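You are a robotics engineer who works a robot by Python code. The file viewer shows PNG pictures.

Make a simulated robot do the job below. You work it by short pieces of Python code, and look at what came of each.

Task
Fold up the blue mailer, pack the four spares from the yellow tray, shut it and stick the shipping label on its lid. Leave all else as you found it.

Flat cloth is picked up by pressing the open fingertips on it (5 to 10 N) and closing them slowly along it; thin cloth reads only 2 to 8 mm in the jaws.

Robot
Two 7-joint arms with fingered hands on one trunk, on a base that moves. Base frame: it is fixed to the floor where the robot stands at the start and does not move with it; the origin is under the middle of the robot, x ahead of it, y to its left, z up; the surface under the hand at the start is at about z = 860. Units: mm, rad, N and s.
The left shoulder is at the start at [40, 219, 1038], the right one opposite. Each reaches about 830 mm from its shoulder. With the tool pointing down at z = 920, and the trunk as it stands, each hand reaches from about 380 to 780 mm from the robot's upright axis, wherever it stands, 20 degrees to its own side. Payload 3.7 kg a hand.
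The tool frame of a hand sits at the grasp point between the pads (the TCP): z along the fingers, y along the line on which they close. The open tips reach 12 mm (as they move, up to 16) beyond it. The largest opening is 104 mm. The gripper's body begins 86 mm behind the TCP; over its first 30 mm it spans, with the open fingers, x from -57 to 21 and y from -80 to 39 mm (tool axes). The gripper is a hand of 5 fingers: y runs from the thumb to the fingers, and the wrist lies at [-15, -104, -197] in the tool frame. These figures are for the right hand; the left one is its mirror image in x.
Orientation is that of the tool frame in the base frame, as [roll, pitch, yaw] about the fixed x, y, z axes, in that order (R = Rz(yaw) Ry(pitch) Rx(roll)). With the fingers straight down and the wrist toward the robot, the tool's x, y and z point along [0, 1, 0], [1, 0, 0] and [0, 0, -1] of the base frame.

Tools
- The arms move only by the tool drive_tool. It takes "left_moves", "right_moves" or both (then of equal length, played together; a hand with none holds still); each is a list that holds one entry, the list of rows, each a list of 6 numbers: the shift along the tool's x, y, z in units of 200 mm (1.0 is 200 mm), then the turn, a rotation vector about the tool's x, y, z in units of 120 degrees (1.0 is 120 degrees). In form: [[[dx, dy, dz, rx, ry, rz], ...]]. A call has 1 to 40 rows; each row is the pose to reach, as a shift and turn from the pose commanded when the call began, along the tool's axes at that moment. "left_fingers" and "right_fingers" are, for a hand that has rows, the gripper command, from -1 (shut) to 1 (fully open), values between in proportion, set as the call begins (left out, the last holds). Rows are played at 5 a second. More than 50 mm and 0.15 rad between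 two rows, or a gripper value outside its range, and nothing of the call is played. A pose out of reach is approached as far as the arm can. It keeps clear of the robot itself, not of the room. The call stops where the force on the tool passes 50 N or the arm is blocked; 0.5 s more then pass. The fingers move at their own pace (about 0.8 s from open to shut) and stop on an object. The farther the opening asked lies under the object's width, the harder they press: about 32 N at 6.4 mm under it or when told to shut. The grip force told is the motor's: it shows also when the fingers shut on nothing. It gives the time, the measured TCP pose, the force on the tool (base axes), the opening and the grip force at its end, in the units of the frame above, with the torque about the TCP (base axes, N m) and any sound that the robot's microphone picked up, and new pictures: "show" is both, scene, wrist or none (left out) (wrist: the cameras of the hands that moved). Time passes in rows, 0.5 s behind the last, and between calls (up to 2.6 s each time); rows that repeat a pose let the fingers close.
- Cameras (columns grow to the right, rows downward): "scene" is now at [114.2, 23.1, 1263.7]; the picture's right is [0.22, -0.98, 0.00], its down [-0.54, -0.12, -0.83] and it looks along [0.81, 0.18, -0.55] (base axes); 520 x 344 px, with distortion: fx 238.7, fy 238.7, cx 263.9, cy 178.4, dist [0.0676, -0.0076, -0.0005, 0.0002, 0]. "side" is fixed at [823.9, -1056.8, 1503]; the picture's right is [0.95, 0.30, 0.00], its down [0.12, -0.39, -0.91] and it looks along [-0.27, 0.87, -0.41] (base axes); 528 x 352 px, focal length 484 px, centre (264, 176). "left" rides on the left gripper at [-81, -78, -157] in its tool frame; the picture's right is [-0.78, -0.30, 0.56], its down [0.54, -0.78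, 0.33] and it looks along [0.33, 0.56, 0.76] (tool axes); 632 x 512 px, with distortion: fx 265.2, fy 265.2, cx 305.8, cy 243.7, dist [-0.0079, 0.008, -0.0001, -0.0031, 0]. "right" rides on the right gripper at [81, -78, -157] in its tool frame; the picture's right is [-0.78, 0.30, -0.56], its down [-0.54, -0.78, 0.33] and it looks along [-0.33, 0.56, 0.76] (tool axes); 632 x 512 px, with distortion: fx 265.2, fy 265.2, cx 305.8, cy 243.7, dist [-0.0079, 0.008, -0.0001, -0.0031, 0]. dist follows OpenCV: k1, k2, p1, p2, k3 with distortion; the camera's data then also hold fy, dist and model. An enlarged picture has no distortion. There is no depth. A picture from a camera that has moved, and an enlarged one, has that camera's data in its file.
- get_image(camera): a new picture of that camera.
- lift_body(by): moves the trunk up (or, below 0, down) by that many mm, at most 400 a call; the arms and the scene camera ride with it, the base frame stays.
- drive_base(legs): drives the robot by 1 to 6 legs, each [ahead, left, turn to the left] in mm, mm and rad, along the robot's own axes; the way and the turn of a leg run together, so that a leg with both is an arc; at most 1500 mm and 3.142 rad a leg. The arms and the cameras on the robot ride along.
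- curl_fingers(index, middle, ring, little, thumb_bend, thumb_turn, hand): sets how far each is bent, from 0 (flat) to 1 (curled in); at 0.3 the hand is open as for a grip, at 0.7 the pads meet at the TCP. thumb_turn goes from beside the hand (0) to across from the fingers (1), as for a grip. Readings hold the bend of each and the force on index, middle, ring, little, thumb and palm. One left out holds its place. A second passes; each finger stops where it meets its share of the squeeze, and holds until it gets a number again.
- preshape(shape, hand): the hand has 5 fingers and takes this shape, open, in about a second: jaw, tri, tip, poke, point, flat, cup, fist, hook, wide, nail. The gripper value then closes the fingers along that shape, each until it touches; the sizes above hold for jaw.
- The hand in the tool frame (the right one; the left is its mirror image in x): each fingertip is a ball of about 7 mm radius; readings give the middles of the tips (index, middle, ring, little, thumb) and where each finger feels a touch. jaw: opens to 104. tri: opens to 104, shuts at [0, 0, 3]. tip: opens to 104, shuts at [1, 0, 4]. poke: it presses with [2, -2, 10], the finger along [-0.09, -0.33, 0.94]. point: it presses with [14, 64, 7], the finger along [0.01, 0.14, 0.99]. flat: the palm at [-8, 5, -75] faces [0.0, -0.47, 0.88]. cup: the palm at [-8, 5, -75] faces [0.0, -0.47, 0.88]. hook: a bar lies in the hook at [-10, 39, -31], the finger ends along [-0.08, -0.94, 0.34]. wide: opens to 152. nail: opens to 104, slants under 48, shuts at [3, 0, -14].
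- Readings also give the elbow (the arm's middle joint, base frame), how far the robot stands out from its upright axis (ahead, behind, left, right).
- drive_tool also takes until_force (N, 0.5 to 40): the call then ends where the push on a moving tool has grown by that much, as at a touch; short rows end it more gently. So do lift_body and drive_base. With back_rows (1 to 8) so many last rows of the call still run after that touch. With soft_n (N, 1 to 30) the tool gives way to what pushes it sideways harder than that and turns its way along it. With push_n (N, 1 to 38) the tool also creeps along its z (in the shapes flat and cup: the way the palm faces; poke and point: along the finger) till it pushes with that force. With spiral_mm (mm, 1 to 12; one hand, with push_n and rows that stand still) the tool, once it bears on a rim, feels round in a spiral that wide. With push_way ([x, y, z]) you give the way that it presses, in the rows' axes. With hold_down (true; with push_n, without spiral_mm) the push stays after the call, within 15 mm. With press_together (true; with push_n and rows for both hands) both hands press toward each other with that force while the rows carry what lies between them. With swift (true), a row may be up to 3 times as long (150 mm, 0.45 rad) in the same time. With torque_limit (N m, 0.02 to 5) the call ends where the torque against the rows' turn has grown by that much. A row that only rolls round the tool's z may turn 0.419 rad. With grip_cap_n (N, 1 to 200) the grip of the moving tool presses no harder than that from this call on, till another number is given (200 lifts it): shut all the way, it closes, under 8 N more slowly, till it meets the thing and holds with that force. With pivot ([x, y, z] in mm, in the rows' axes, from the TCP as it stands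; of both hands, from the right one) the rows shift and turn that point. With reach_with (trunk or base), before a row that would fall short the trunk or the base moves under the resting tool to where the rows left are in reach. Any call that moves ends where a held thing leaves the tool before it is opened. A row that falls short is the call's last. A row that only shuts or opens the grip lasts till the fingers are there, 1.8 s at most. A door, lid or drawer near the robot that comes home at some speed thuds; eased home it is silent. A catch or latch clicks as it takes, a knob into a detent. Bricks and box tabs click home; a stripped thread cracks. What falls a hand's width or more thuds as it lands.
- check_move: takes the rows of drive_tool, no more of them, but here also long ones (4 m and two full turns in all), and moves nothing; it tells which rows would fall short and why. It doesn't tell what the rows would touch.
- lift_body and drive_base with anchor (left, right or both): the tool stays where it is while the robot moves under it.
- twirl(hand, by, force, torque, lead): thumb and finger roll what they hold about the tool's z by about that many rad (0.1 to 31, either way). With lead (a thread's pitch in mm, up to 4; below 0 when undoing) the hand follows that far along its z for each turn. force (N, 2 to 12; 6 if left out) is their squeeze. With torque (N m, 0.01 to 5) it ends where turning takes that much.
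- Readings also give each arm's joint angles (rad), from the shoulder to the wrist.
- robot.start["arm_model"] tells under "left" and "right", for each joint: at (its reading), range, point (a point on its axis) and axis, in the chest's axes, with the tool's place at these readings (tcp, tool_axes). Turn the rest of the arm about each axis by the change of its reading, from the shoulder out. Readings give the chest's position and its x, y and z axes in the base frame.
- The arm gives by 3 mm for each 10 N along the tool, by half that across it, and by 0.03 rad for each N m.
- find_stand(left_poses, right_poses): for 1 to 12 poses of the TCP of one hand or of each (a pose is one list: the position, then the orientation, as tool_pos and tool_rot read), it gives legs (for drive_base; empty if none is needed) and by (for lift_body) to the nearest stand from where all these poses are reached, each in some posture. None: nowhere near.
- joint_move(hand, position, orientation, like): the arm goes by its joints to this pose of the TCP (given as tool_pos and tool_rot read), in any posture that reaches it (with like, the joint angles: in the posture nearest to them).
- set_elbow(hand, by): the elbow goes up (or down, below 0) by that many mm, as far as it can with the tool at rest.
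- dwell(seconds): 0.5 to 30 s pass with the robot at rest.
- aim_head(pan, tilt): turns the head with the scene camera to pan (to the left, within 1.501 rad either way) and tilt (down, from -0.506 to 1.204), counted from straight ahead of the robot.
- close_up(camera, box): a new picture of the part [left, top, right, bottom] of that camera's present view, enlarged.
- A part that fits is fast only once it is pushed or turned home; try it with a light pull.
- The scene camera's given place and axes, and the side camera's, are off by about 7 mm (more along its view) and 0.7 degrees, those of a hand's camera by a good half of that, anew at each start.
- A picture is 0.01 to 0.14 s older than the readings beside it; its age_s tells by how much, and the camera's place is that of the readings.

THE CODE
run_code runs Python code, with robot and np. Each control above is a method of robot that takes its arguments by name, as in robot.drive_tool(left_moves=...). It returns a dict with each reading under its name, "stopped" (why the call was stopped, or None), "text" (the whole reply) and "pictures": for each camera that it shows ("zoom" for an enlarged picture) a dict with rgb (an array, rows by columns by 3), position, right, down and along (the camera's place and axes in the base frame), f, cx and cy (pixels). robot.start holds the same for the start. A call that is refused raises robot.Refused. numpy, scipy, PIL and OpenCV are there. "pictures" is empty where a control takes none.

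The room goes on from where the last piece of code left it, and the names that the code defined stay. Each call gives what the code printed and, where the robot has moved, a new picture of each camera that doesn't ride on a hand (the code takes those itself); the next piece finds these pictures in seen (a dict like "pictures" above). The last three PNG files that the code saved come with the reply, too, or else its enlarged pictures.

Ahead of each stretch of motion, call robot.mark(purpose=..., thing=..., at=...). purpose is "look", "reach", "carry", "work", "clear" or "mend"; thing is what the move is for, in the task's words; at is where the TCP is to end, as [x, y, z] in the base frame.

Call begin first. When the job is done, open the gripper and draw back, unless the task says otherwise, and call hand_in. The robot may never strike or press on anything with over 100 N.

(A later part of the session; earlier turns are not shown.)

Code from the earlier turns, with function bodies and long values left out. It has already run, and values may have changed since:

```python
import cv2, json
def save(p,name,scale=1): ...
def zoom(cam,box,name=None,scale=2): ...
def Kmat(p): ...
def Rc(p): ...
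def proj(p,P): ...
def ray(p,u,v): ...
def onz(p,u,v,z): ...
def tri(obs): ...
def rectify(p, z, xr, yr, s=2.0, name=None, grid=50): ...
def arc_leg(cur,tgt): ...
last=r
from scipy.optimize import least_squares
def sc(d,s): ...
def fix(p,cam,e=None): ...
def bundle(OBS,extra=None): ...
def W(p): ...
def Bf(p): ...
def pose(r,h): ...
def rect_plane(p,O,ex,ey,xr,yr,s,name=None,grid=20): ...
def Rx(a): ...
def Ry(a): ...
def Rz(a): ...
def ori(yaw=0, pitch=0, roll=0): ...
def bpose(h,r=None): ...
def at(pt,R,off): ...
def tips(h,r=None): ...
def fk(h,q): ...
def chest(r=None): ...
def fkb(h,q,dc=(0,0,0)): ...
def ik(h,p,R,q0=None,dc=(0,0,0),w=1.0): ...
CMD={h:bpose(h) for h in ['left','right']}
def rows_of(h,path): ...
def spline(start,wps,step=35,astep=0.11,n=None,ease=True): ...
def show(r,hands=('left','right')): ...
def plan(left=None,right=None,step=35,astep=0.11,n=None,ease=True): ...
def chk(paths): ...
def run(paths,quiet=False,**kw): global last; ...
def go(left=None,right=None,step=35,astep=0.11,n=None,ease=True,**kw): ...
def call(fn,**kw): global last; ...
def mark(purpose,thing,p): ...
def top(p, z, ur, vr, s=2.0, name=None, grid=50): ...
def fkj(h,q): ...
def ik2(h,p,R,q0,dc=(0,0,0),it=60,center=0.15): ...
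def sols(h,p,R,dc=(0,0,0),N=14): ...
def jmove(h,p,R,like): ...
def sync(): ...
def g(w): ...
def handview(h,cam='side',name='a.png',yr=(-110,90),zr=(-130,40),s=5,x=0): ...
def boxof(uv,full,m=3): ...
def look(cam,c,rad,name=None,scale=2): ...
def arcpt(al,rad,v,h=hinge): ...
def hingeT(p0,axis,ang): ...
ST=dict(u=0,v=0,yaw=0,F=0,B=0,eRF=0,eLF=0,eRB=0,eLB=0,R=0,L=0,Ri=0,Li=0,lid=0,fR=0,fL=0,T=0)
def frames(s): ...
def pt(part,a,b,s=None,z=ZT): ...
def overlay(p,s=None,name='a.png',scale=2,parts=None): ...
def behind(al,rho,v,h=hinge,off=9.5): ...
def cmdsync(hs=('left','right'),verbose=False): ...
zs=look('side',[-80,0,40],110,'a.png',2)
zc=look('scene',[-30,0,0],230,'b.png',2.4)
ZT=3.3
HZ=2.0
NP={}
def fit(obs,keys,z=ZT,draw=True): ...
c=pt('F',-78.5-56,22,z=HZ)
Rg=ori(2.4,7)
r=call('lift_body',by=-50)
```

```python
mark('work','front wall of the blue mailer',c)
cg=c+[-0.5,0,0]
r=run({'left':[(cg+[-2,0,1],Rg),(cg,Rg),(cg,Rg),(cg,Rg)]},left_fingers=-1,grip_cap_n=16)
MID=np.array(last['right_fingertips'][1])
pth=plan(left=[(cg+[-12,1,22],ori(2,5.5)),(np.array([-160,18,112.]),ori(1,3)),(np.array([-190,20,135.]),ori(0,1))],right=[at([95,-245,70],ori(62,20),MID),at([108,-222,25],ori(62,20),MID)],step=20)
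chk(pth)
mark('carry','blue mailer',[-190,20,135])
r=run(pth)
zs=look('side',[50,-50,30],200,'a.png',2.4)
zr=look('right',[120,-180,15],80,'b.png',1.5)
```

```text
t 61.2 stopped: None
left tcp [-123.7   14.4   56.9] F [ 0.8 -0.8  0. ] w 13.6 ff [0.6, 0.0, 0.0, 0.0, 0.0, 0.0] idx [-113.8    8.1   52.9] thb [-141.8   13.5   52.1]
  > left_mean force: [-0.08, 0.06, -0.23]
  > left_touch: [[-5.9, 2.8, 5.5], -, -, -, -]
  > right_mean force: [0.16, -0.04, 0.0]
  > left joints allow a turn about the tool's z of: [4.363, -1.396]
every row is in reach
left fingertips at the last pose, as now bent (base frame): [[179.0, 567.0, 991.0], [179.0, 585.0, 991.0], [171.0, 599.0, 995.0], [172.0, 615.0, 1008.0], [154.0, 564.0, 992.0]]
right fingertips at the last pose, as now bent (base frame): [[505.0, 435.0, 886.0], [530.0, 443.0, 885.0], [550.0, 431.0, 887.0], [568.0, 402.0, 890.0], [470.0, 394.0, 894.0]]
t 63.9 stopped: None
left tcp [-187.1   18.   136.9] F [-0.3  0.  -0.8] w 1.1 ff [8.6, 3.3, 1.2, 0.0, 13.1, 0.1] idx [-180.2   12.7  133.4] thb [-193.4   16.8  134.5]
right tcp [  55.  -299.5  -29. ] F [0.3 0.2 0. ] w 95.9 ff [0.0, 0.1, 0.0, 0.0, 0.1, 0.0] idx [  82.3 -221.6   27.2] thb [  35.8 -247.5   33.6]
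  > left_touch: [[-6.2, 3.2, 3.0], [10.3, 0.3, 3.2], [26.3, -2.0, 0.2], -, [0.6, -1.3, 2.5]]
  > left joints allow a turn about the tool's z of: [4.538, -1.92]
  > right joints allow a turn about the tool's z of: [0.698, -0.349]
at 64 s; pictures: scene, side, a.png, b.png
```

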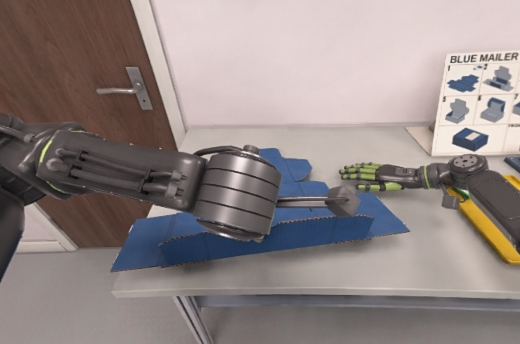

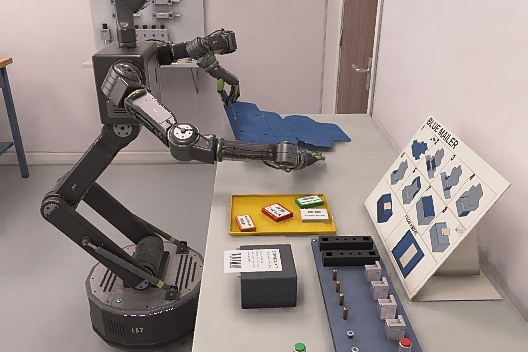

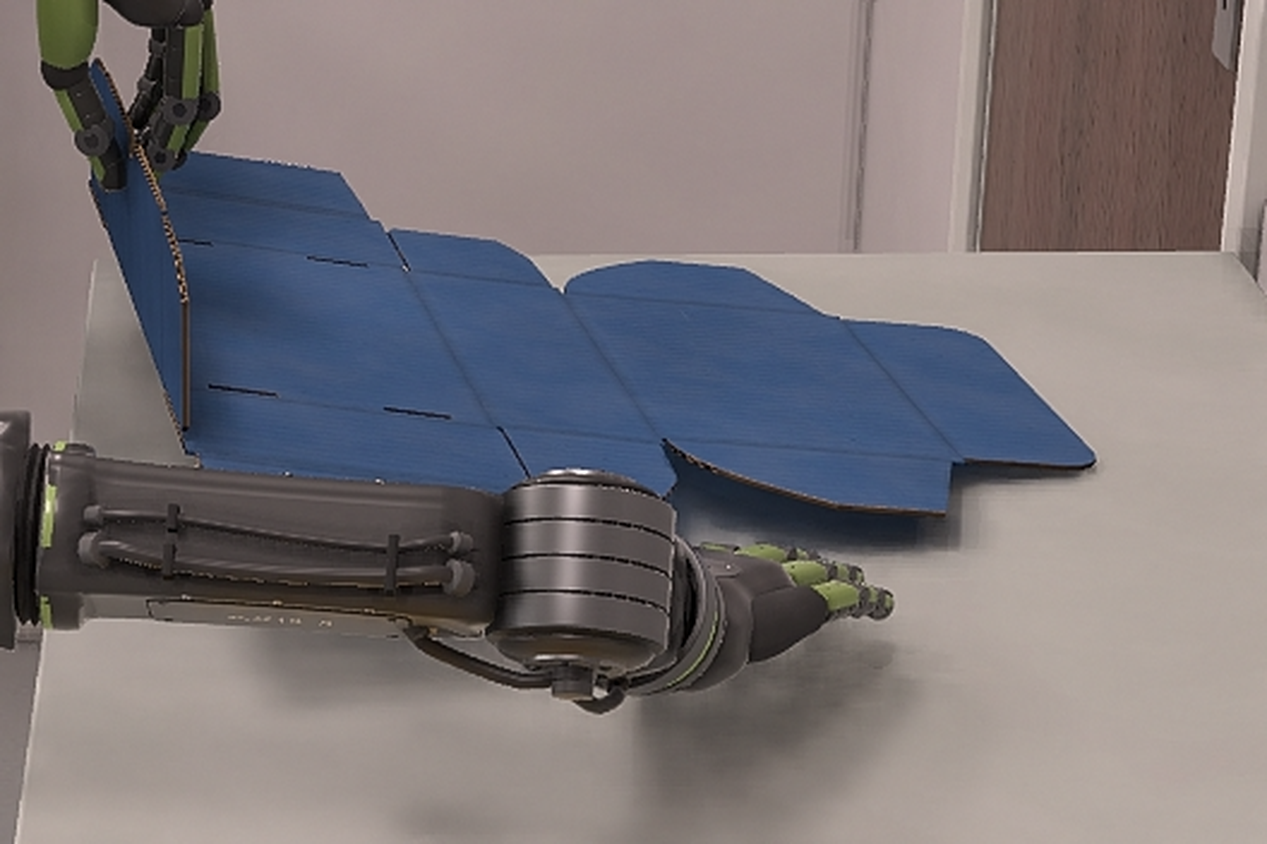

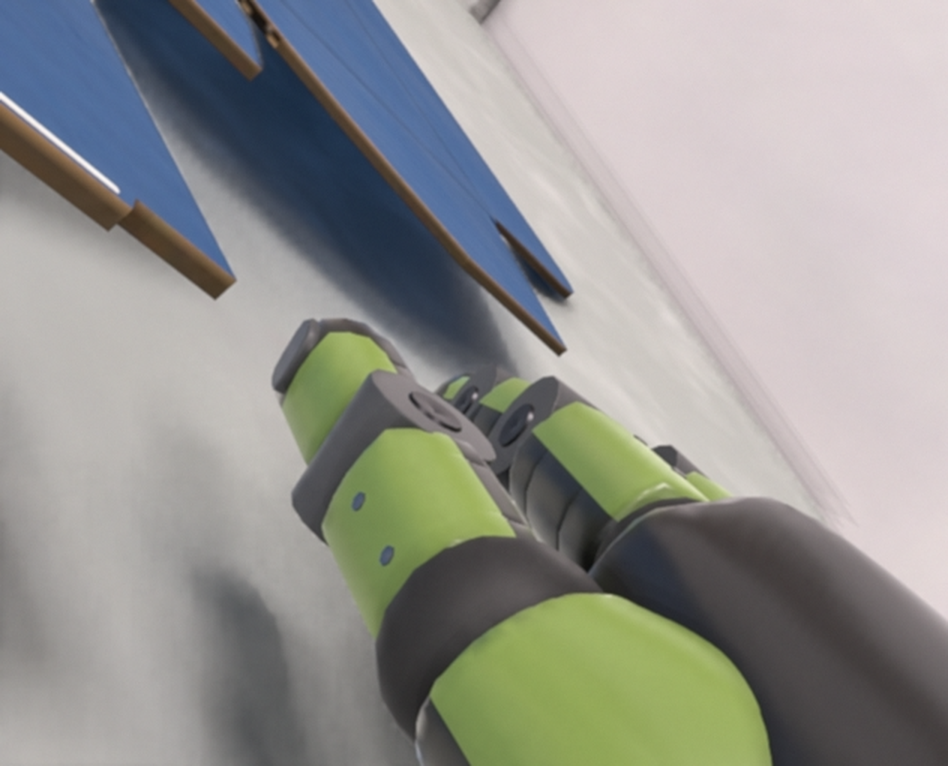

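```python
_frames0=frames
def frames(s):
    F=_frames0(s)
    if s.get('pitch',0) or s.get('roll',0):
        T0=F['base']; T1=T0.copy(); T1[:3,:3]=T0[:3,:3]@Ry(s.get('pitch',0))@Rx(s.get('roll',0)); D=T1@np.linalg.inv(T0)
        F={k:D@v for k,v in F.items()}
    return F
ST.update(z=60,pitch=10,roll=0,u=-110,yaw=8)
fit([(zs,2.4,dict(sLB=(338,261),sRF=(242,390),sRB=(417,412),bRB=(500,428),lidR=(965,461),fR2=(946,511),fR1=(840,505),lidL=(839,317),fL2=(742,267),fL1=(652,261),LiB=(339,172),eLB1=(495,240),eRF1=(188,300))),
     (zr,1.5,dict(RiB=(234,280),fR1=(470,258),fR2=(565,347),eRB1=(261,68)))],['u','v','z','yaw','pitch','roll','F','B','lid'])
for k in ['fR1','fR2','eRB1','eRB2','RiB','RiF','bRF','bLF','lidR']: print(k,pt(*NP[k]))
print(pt('fR',201,-167),pt('fR',181,-149)); print(tips('right'),Bf(last['right_elbow']),last['right_joint angles'])
```

```text
{'u': -112.0, 'v': 5.3, 'z': 60.3, 'yaw': 8.6, 'pitch': 11.9, 'roll': 0.5, 'F': 80.4, 'B': 2.6, 'lid': 1.4} rms mm 0.5 max 1.3
fR1 [ 132.6 -138.3   24.5]
fR2 [ 183.8 -130.8   17.3]
eRB1 [  52.3 -159.    36.3]
eRB2 [  61.  -132.4   34.5]
RiB [  -0.7 -266.1   47. ]
RiF [-137.5 -286.8   76.2]
bRF [-170.  -120.8   79.2]
bLF [-204.3  108.6   81.2]
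lidR [204.9 -55.1  13.5]
[ 109.  -130.3   27.7] [  86.7 -115.4   30.6]
[[  82.3 -221.6   27.2]
 [ 108.  -222.    25. ]
 [ 123.3 -241.3   27.3]
 [ 130.3 -274.2   31.5]
 [  35.8 -247.5   33.6]] [-300.5 -412.4  149.6] [1.016, 0.733, -0.852, 0.803, 2.037, -1.187, -1.393]
at 64 s; pictures: none, as the robot has not moved
```

```python
mark('reach','lid of the blue mailer',at([112,-205,11],ori(62,20),MID)[0])
pth=plan(left=[(np.array([-188,28,143.]),ori(-8,1))],right=[at([112,-212,11],ori(62,20),MID)],n=6)
r=run(pth)
zs=look('side',[50,-50,30],200,'a.png',2.4)
zr=look('right',[120,-180,15],80,'b.png',1.5)
```

```text
t 65.5 stopped: None
left tcp [-185.2   25.6  145.6] F [-0.8 -0.  -0.3] w 0.5 ff [9.8, 3.0, 1.0, 0.1, 13.6, 0.1] idx [-179.4   18.3  141.4] thb [-191.7   25.3  143.3]
right tcp [  59.3 -288.1  -42. ] F [ 0.   0.4 -0.6] w 95.9 ff [0.0, 0.0, 0.0, 0.0, 0.0, 0.1] idx [  86.7 -210.4   14.4] thb [  40.1 -236.4   20.8]
  > left_touch: [[-8.1, 4.0, 4.5], [8.8, 0.4, 2.9], [26.4, -2.8, -0.5], -, [0.4, -1.0, 3.1]]
  > left joints allow a turn about the tool's z of: [4.363, -2.094]
  > right joints allow a turn about the tool's z of: [0.698, -0.175]
at 65 s; pictures: scene, side, a.png, b.png
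```

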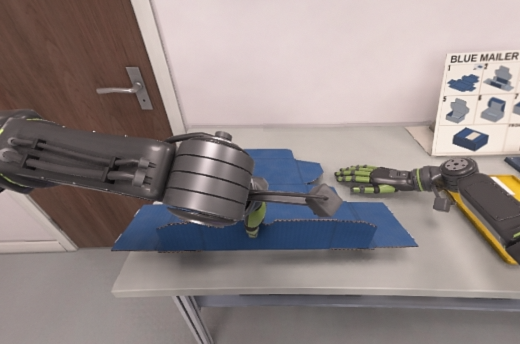

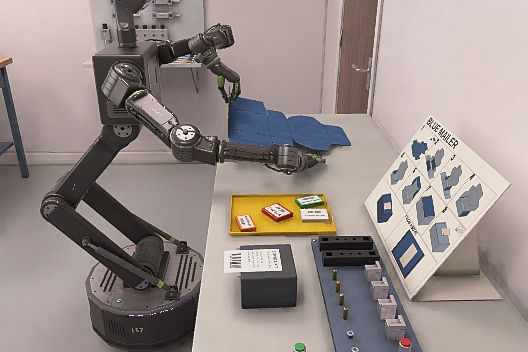

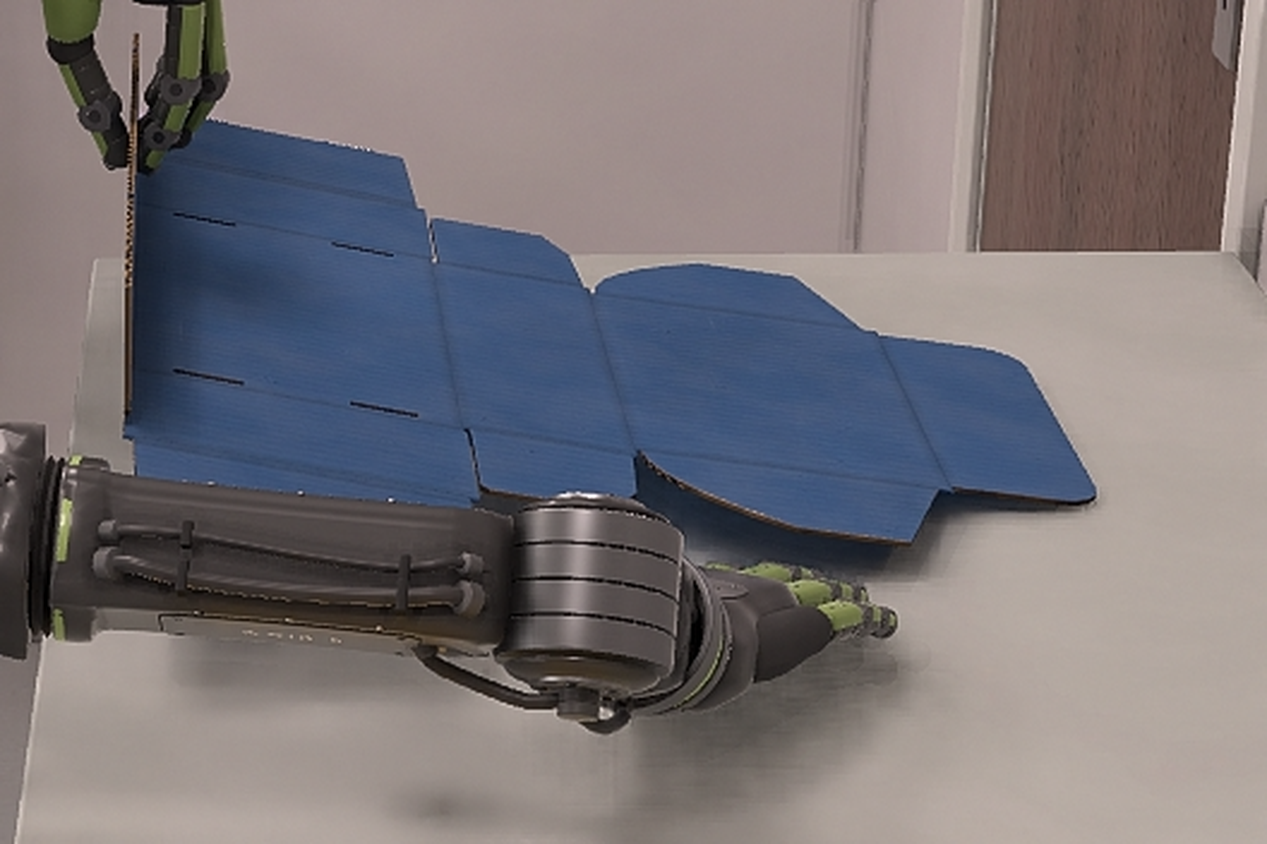

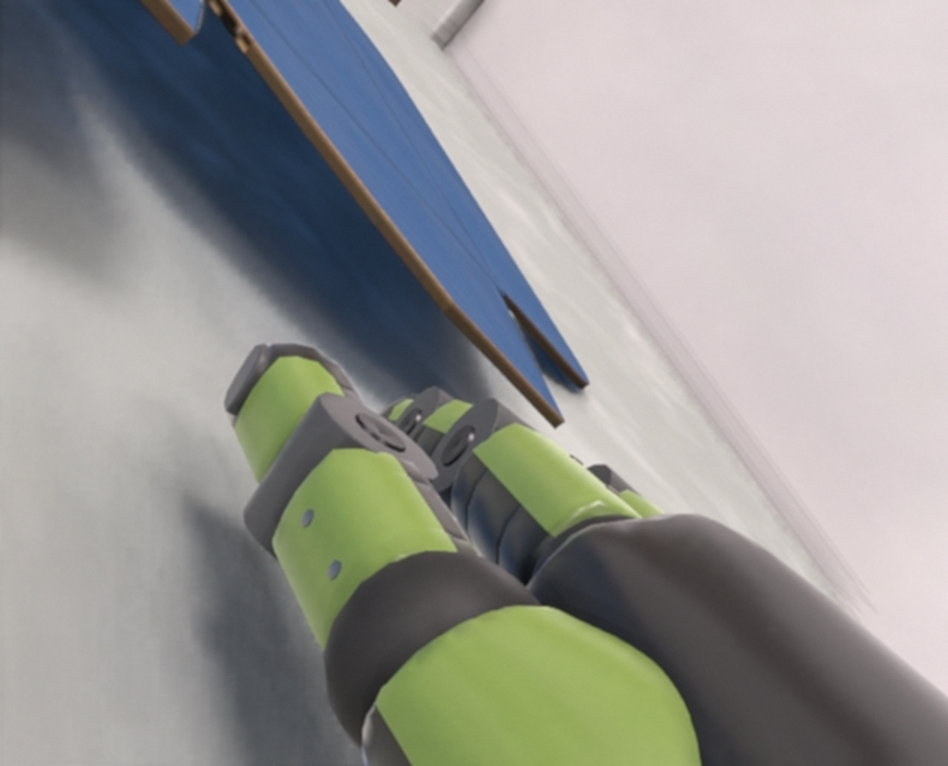

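```python
ST.update(yaw=0.5)
fit([(zs,2.4,dict(sLB=(362,249),sLF=(204,219),sRF=(208,376),sRB=(384,409),bRB=(466,429),lidR=(953,490),fR2=(912,540),fR1=(800,528),lidL=(876,332),fL2=(792,276),fL1=(699,264),LiB=(402,157),eLB1=(541,235))),
     (zr,1.5,dict(fR1=(453,303),fR2=(564,421),eRB1=(194,32)))],['u','v','z','yaw','pitch','roll','B','lid'])
for k in ['fR1','fR2','eRB1','eRB2','RiB','RiF','bRF','bLF','lidR']: print(k,pt(*NP[k]))
print(pt('fR',201,-167),pt('fR',181,-149)); print(tips('right'),Bf(last['right_elbow']),last['right_joint angles'])
IDX=np.array(last['right_fingertips'][0])
U0,V0=-106,ST['v']
def lidpt(al,rho,v,off=9.5,u0=None):
    a=np.radians(al); return np.array([(U0 if u0 is None else u0)+78.5+rho*np.cos(a)+off*np.sin(a),v,2+rho*np.sin(a)-off*np.cos(a)])
wp=[at([134,-140,11],ori(62,20),MID)]+[at(lidpt(a,rho,V0+v),ori(yw,pc,ro),IDX) for a,rho,v,yw,pc,ro in [(15,140,-148,64,22,0),(30,148,-142,70,25,-5),(50,158,-138,78,27,-10),(70,165,-138,84,27,-10),(95,170,-138,86,27,-10),(115,170,-138,86,27,-10),(138,170,-138,86,27,-10)]]
pth=plan(right=wp,step=20); chk(pth)
q=last['right_joint angles']
for p,R in wp:
    q,e,el,mg=ik2('right',p,R,q); print(np.round(q,2).tolist(),round(e,1),el,round(mg,2))
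```

```text
{'u': -113.6, 'v': 4.0, 'z': 66.6, 'yaw': 1.7, 'pitch': 12.2, 'roll': 1.5, 'B': 1.1, 'lid': 2.7} rms mm 0.62 max 1.7
fR1 [ 110.7 -168.1   24.3]
fR2 [ 162.4 -166.9   16.7]
eRB1 [  28.7 -178.9   37.1]
eRB2 [  40.6 -153.6   35.3]
RiB [ -36.8 -278.8   48.1]
RiF [-175.  -282.9   78. ]
bRF [-186.7 -114.3   83.9]
bLF [-192.3  117.6   89.9]
lidR [192.7 -94.3  13.8]
[  88.3 -157.2   27.9] [  68.1 -139.8   31.3]
[[  86.7 -210.4   14.4]
 [ 112.3 -210.9   12.1]
 [ 127.7 -230.2   14.4]
 [ 134.6 -263.2   18.6]
 [  40.1 -236.4   20.8]] [-299.6 -408.   141.9] [1.007, 0.702, -0.85, 0.778, 2.03, -1.169, -1.407]
every row is in reach
right fingertips at the last pose, as now bent (base frame): [[259.0, 440.0, 981.0], [278.0, 457.0, 985.0], [301.0, 454.0, 990.0], [329.0, 434.0, 994.0], [244.0, 388.0, 978.0]]
[0.92, 0.47, -0.46, 0.83, 1.57, -1.22, -1.25] 0.0 [-276.7 -351.4  104.2] 0.78
[0.96, 0.43, -0.36, 0.73, 1.52, -1.31, -1.33] 0.0 [-265.9 -340.6  111.7] 0.7
[1.04, 0.4, -0.32, 0.65, 1.53, -1.39, -1.47] 0.0 [-251.  -333.4  132.2] 0.61
[1.11, 0.42, -0.34, 0.66, 1.6, -1.51, -1.55] 0.0 [-244.  -338.2  152.1] 0.5
[1.1, 0.52, -0.43, 0.86, 1.75, -1.57, -1.45] 0.0 [-257.6 -364.6  152.6] 0.43
[0.93, 0.71, -0.44, 1.29, 1.91, -1.51, -1.26] 0.0 [-306.9 -414.1  130.6] 0.5
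[0.72, 0.83, -0.35, 1.58, 1.96, -1.43, -1.18] 0.0 [-357.5 -443.8  111. ] 0.58
[0.42, 0.9, -0.2, 1.79, 1.97, -1.35, -1.2] 0.0 [-416.8 -460.5   89.5] 0.65
at 65 s; pictures: scene, side
```

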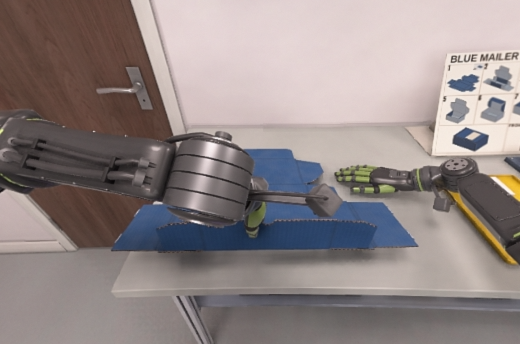

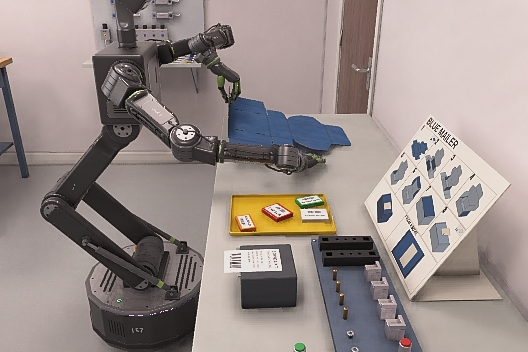

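```python
mark('reach','lid of the blue mailer',at([137,-144,11],ori(62,20),MID)[0])
r=go(right=[at([122,-185,10],ori(62,20),MID),at([137,-144,10.5],ori(62,20),MID)],step=18)
mark('carry','blue mailer',[-184,24,59])
r=go(left=[(np.array([-184,24,62.]),ori(-9,1))],step=22)
show(r)
zs=look('side',[50,-50,30],200,'a.png',2.4)
zr=look('right',[120,-160,15],80,'b.png',1.5)
```

```text
t 67.0 stopped: None
right tcp [  84.3 -220.4  -44. ] F [ 0.7 -0.8 -0.8] w 95.9 ff [0.0, 0.5, 0.1, 0.0, 0.0, 0.0] idx [ 111.8 -142.7   12.3] thb [  65.2 -168.6   18.7]
  > left_touch: [[-8.4, 2.5, 4.0], [9.3, -0.6, 3.6], -, -, [0.7, -0.9, 3.4]]
  > right_touch: [-, [-7.9, 100.6, -35.0], -, -, -]
  > right joints allow a turn about the tool's z of: [0.524, -0.175]
t 68.4 stopped: None
left tcp [-182.6   23.8   62.3] F [-1.2 -0.   0.8] w 0.2 ff [12.0, 1.6, 0.0, 0.0, 13.5, 0.0] idx [-175.8   15.6   57.5] thb [-189.2   24.    60. ]
  > left_touch: [[-8.5, 3.8, 4.3], [9.0, -1.6, 3.8], -, -, [0.0, -1.7, 2.1]]
  > right_touch: [-, [-9.9, 102.3, -33.9], -, -, -]
  > left joints allow a turn about the tool's z of: [4.363, -1.396]
t 68.4 stopped: None
left tcp [-182.6   23.8   62.3] F [-1.2 -0.   0.8] w 0.2 ff [12.0, 1.6, 0.0, 0.0, 13.5, 0.0] idx [-175.8   15.6   57.5] thb [-189.2   24.    60. ]
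right tcp [  84.2 -221.6  -44.3] F [-0.  -0.3 -0.1] w 95.9 ff [0.0, 0.6, 0.0, 0.1, 0.1, 0.0] idx [ 111.7 -143.9   12. ] thb [  65.1 -169.8   18.4]
  > left_touch: [[-8.5, 3.8, 4.3], [9.0, -1.6, 3.8], -, -, [0.0, -1.7, 2.1]]
  > right_touch: [-, [-9.9, 102.3, -33.9], -, -, -]
  > left joints allow a turn about the tool's z of: [4.363, -1.396]
at 68 s; pictures: scene, side, a.png, b.png
```

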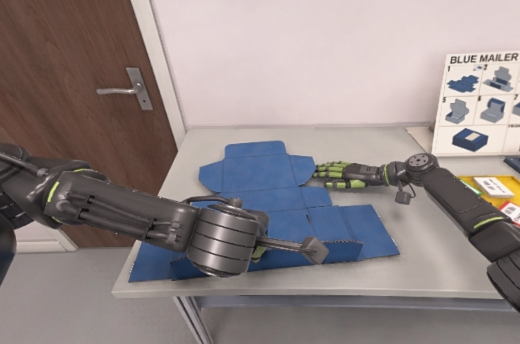

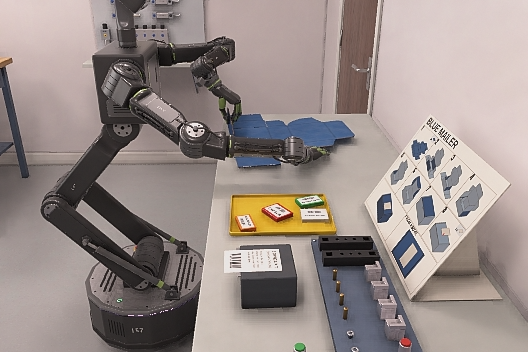

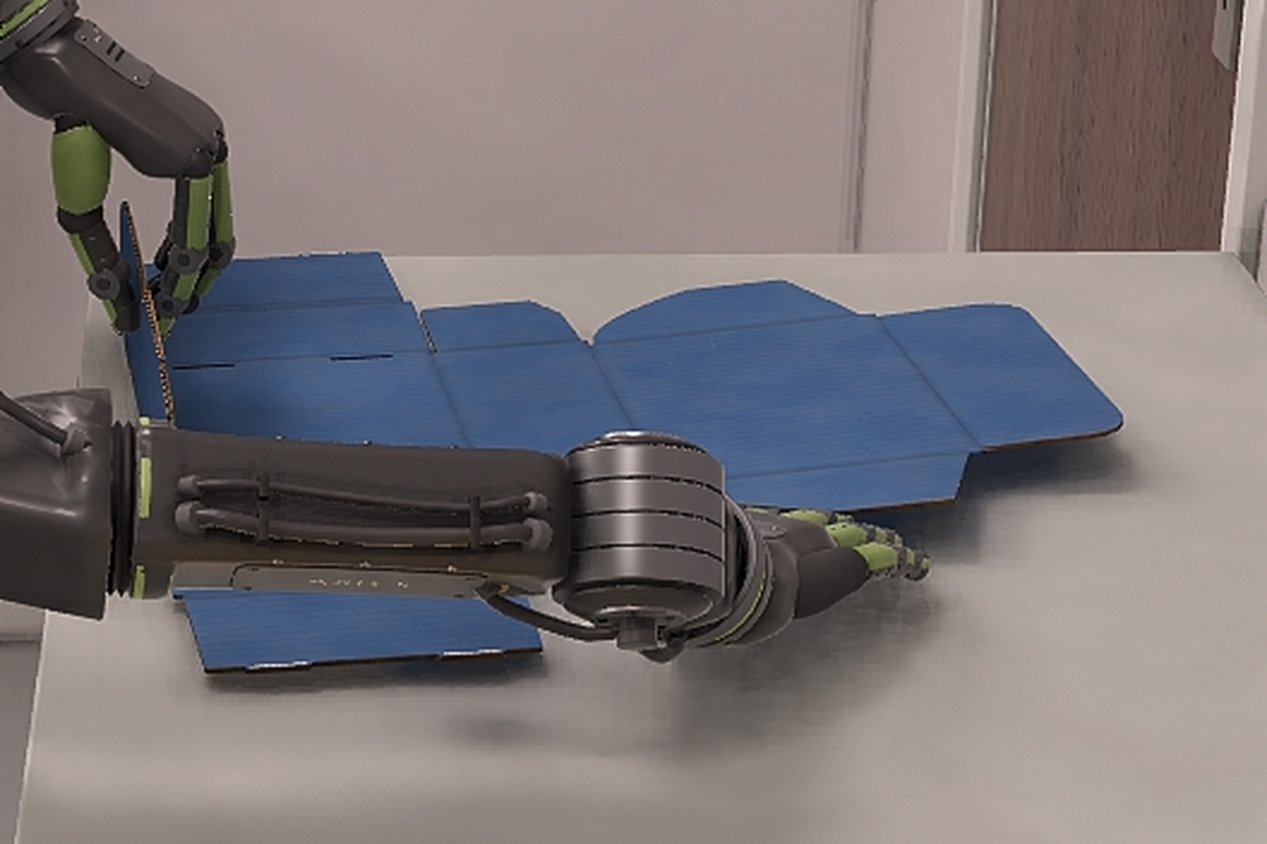

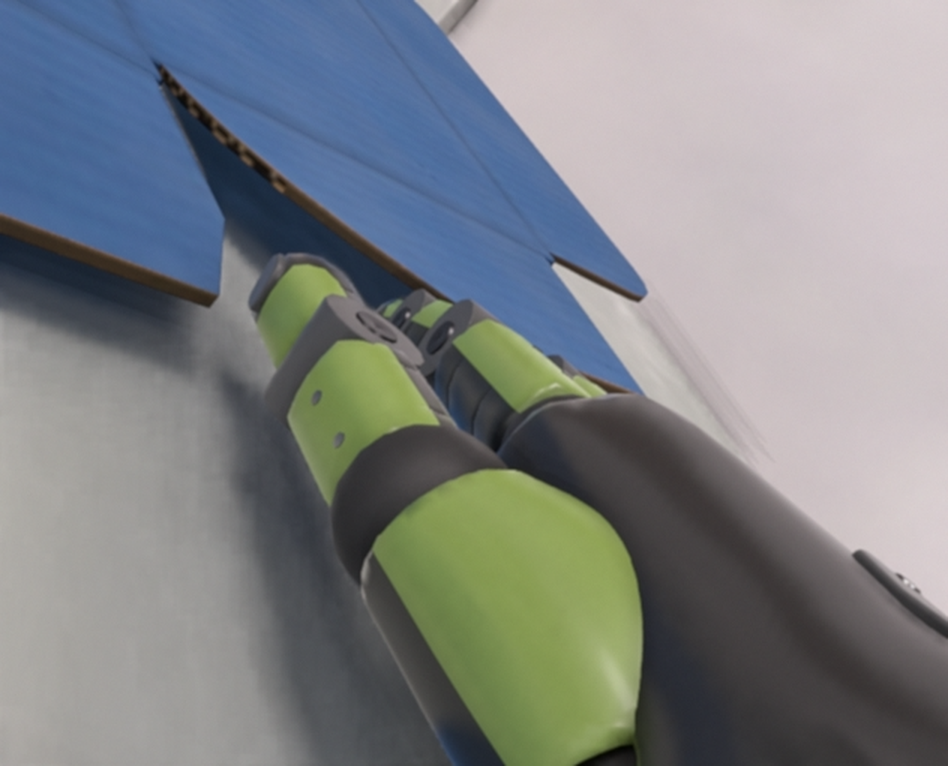

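```python
ST.update(yaw=3,z=8,pitch=-5,roll=0,u=-106,B=-2,lid=0)
fit([(zs,2.4,dict(sLB=(361,357),sLF=(203,367),lidR=(983,449),fR2=(957,497),lidL=(877,315),fL2=(781,280),fL1=(687,289),LiB=(381,252),eLB1=(528,301),RiF=(205,669),RiB=(542,648))),
     (zr,1.5,dict(eRB1=(218,293),eRB2=(224,217),lidR=(551,256)))],['u','v','z','yaw','pitch','roll','B','lid'])
for k in ['fR1','fR2','eRB1','eRB2','RiB','RiF','bRF','bLF','lidR']: print(k,pt(*NP[k]))
print(pt('fR',201,-167),pt('fR',181,-149)); print(tips('right'))
```

```text
{'u': -106.1, 'v': 6.4, 'z': 2.9, 'yaw': 5.4, 'pitch': -1.4, 'roll': -0.8, 'B': -0.2, 'lid': 3.5} rms mm 1.4 max 7.3
fR1 [ 132.6 -150.2   18.1]
fR2 [ 184.4 -145.5   22.4]
eRB1 [  50.7 -166.5   12.5]
eRB2 [  61.  -140.5   12.4]
RiB [  -9.1 -270.6   12.4]
RiF [-149.8 -283.9    8.9]
bRF [-173.4 -116.4    6.4]
bLF [-195.2  114.5    3.2]
lidR [209.8 -71.   24.1]
[ 109.3 -140.9   16.1] [  87.7 -124.9   14.2]
[[ 111.7 -143.9   12. ]
 [ 136.2 -143.8   10.6]
 [ 152.6 -163.7   12. ]
 [ 159.6 -196.7   16.2]
 [  65.1 -169.8   18.4]]
at 68 s; pictures: none, as the robot has not moved
```

```python
mark('work','lid of the blue mailer',CMD['right'][0])
r=call('curl_fingers',index=0,middle=0,ring=0,little=0.05,hand='right'); print(r['right_fingertips'],r['right_bend']); show(r,['right']); print(tips('right'))
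zr=look('right',[120,-160,15],80,'b.png',1.5)
zc=look('scene',[100,-120,15],110,'a.png',2)
```

```text
[[12.1, 96.0, -24.6], [-9.9, 106.3, -20.7], [-33.4, 97.6, -23.9], [-54.3, 72.8, -33.5], [41.0, 56.3, -46.2]] [0.01, 0.0, 0.0, 0.04, 0.7, 0.0]
t 69.7 stopped: None
right tcp [  84.3 -221.7  -44.3] F [ 0.2 -0.4  0.2] w 39.1 ff [0.1, 0.8, 0.0, 0.0, 0.0, 0.1] idx [ 111.8 -144.    12. ] thb [  65.3 -169.8   18.4]
  > left_mean force: [0.25, 0.08, 0.28]
  > left_touch: [[-7.7, 2.7, 3.7], [9.9, -1.3, 2.4], -, -, [-0.2, -1.0, 3.2]]
  > right_mean force: [0.08, -0.19, -0.7]
  > right_touch: [-, [-8.6, 103.1, -35.4], -, -, -]
[[ 111.8 -144.    12. ]
 [ 136.4 -144.6   12. ]
 [ 152.8 -163.8   12. ]
 [ 158.8 -197.1   12.5]
 [  65.3 -169.8   18.4]]
at 70 s; pictures: scene, side, b.png, a.png
```

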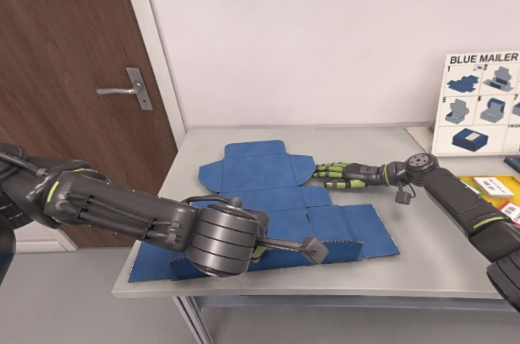

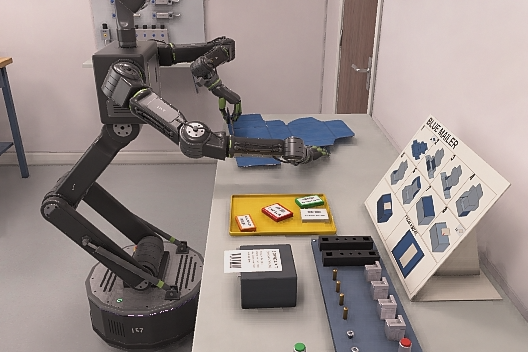

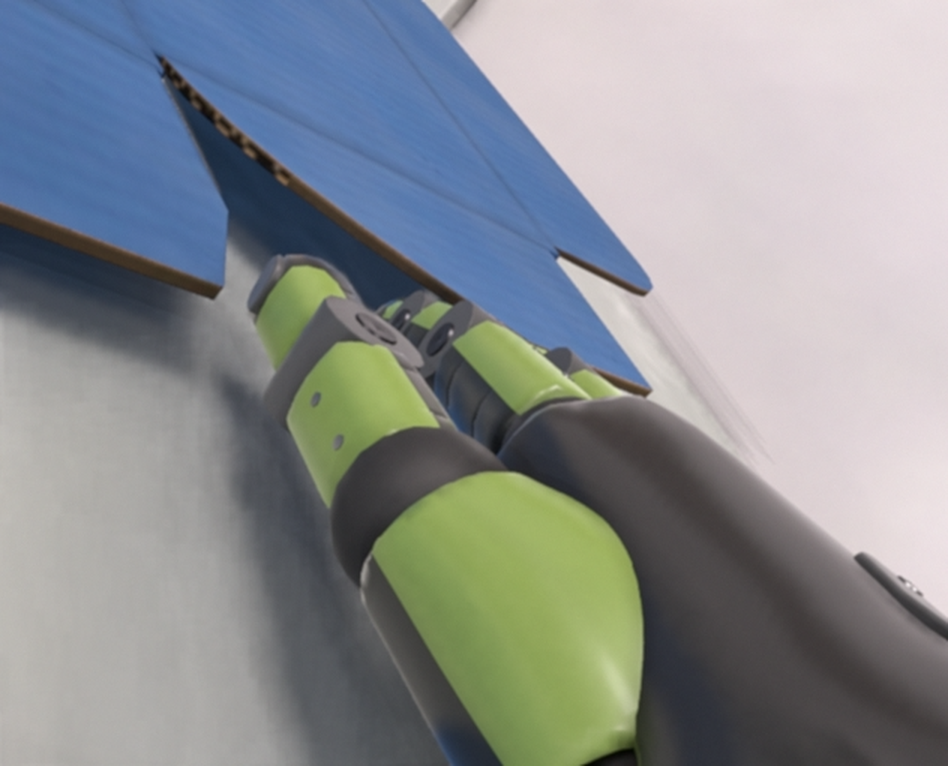

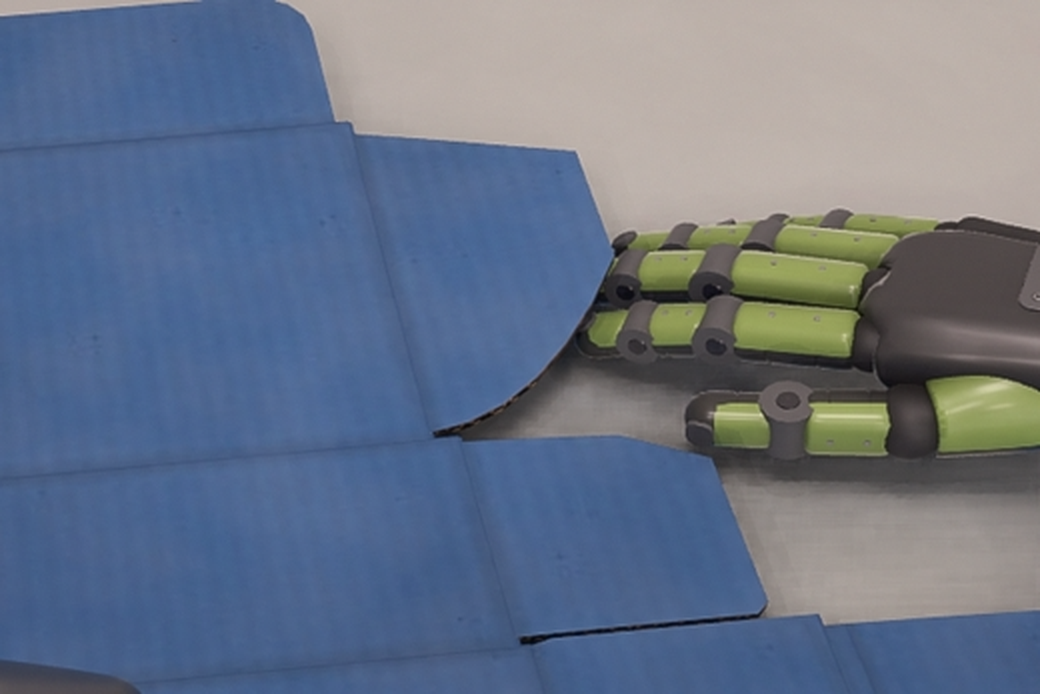

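```python
MID=np.array(last['right_fingertips'][1]); IDX=np.array(last['right_fingertips'][0])
p,R=CMD['left']
mark('reach','hold the blue mailer down',[-118,5,16])
r=run({'left':[(p,R),(p,R),(p+[0,0,8],R)]},left_fingers=g(50),quiet=True)
m=CMD['right'][0]+CMD['right'][1]@MID; print(m)
pth=plan(left=[(p+[2,0,32],ori(-10,1)),(np.array([-172,22,110.]),ori(-20,0)),(np.array([-130,10,106.]),ori(-45,0)),(np.array([-116,5,70.]),ori(-58,-1)),(np.array([-116,5,30.]),ori(-60,-1.5))],
         right=[at(m+[2,5,14],ori(62,26),MID)],step=25,astep=.12)
chk(pth)
r=run(pth)
zc=look('scene',[20,-50,15],200,'a.png',2.4)
```

```text
[ 135.9 -144.1   12.7]
every row is in reach
left fingertips at the last pose, as now bent (base frame): [[262.0, 557.0, 883.0], [273.0, 570.0, 882.0], [283.0, 582.0, 886.0], [296.0, 591.0, 898.0], [216.0, 603.0, 887.0]]
right fingertips at the last pose, as now bent (base frame): [[506.0, 524.0, 886.0], [532.0, 532.0, 887.0], [551.0, 519.0, 886.0], [568.0, 490.0, 883.0], [471.0, 483.0, 888.0]]
t 74.6 stopped: None
left tcp [-118.1    6.    30.2] F [ 0.3  0.4 -0.4] w 49.8 ff [0.0, 0.0, 0.1, 0.0, 0.0, 0.0] idx [-107.1  -25.4   23.5] thb [-134.8   34.7   29.1]
right tcp [  89.1 -210.1  -37.8] F [-0.1 -1.   1.2] w 39.0 ff [0.0, 0.0, 0.1, 0.0, 0.0, 0.0] idx [ 114.2 -138.7   26.6] thb [  67.3 -164.2   28.6]
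  > left joints allow a turn about the tool's z of: [2.967, -2.793]
  > right joints allow a turn about the tool's z of: [0.524, -0.175]
at 75 s; pictures: scene, side, a.png
```

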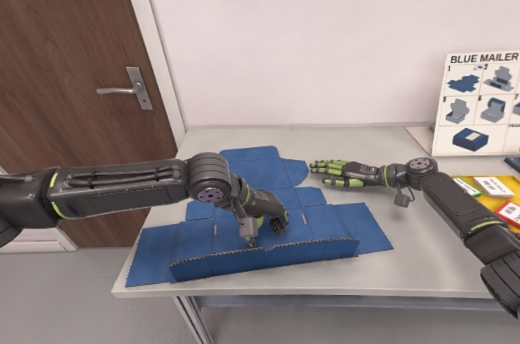

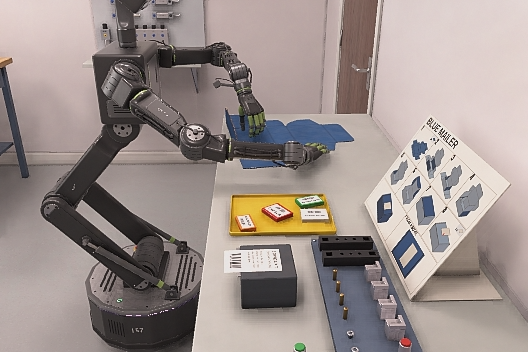

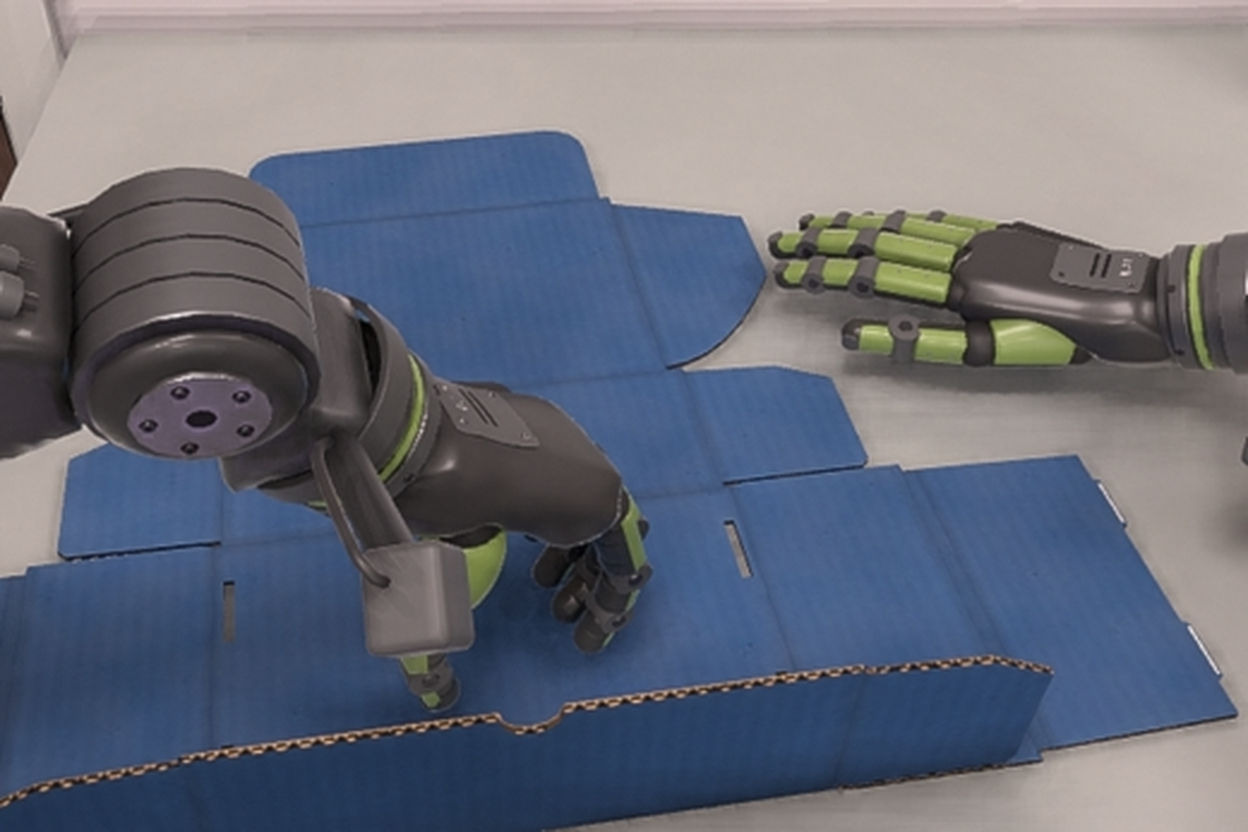

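```python
ST.update(z=0,pitch=0,roll=0,B=0,lid=0,yaw=8)
fit([(zc,2.4,dict(sRB=(737,548),sLB=(229,611),bRB=(724,485),RiB=(1075,455),RiF=(1238,714),eRB1=(831,377),fR2=(741,216),fR1=(766,271),lidR=(608,198),nL=(498,714),nR=(564,706),eRF1=(1053,672)))],['u','v','yaw','F'])
c=pt('F',-78.5-56,22,z=HZ); print(c)
Rg=ori(ST['yaw']-8.6,90-ST['F']-3)
RS=ori(62,20)
pth=plan(left=[(np.array([-118,6,75.]),ori(-55,0)),(np.array([-135,12,108.]),ori(-40,1)),(c+[-6,0,52],ori(-6,4)),(c+[-4,0,32],Rg),(c,Rg)],
         right=[at([120,-195,26],ori(62,23),MID),at([102,-250,12],RS,MID)],step=25,astep=.12)
chk(pth)
```

```text
{'u': -103.0, 'v': 12.6, 'yaw': 8.2, 'F': 90.1} rms mm 0.62 max 2.1
[-183.7   23.2   58. ]
every row is in reach
left fingertips at the last pose, as now bent (base frame): [[204.0, 581.0, 912.0], [198.0, 597.0, 912.0], [193.0, 612.0, 916.0], [192.0, 627.0, 929.0], [141.0, 565.0, 918.0]]
right fingertips at the last pose, as now bent (base frame): [[510.0, 407.0, 872.0], [534.0, 415.0, 871.0], [555.0, 403.0, 872.0], [572.0, 373.0, 871.0], [475.0, 367.0, 879.0]]
at 75 s; pictures: scene, side
```

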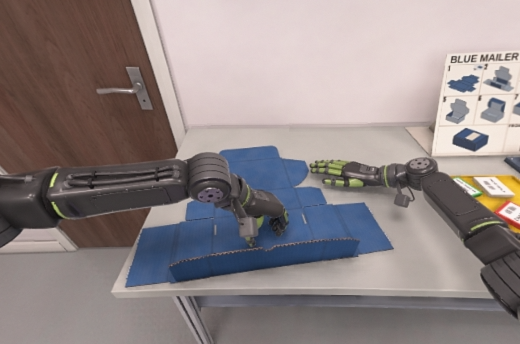

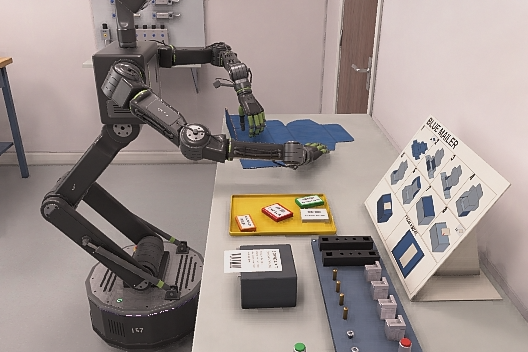

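```python
mark('mend','front wall of the blue mailer',c)
r=run(pth,quiet=True)
r=run({'left':[(c,Rg)]*4},left_fingers=-1,quiet=True)
pth=plan(left=[(c+[2,-2,25],ori(-1.5,-4)),(np.array([-174,20,120.]),ori(-6,-7)),(np.array([-168,26,196.]),ori(-13,-11))],step=24)
chk(pth)
r=run(pth); show(r,['right'])
zs=look('side',[30,-50,60],200,'a.png',2.4)
zr=look('right',[120,-190,30],90,'b.png',1.5)
```

```text
every row is in reach
left fingertips at the last pose, as now bent (base frame): [[194.0, 581.0, 1051.0], [192.0, 593.0, 1053.0], [188.0, 610.0, 1056.0], [190.0, 625.0, 1068.0], [182.0, 582.0, 1055.0]]
t 82.4 stopped: None
left tcp [-165.8   22.2  198.7] F [-0.  -0.6 -0.7] w 0.0 ff [8.5, 2.4, 2.9, 0.0, 13.6, 0.0] idx [-164.1   14.   192.1] thb [-174.4   22.6  196.8]
  > left_touch: [[-7.2, 1.9, 5.0], [10.2, -0.9, 3.5], [28.4, -2.6, 0.4], -, [-0.6, -2.9, 2.7]]
  > left joints allow a turn about the tool's z of: [2.793, -2.094]
t 82.4 stopped: None
right tcp [  50.  -326.8  -44. ] F [-0.8 -0.1  0.4] w 39.7 ff [0.1, 0.0, 0.1, 0.0, 0.0, 0.1] idx [  78.2 -249.4   11.5] thb [  31.1 -275.3   19.1]
  > left_touch: [[-7.2, 1.9, 5.0], [10.2, -0.9, 3.5], [28.4, -2.6, 0.4], -, [-0.6, -2.9, 2.7]]
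  > left joints allow a turn about the tool's z of: [2.793, -2.094]
at 82 s; pictures: scene, side, a.png, b.png
```

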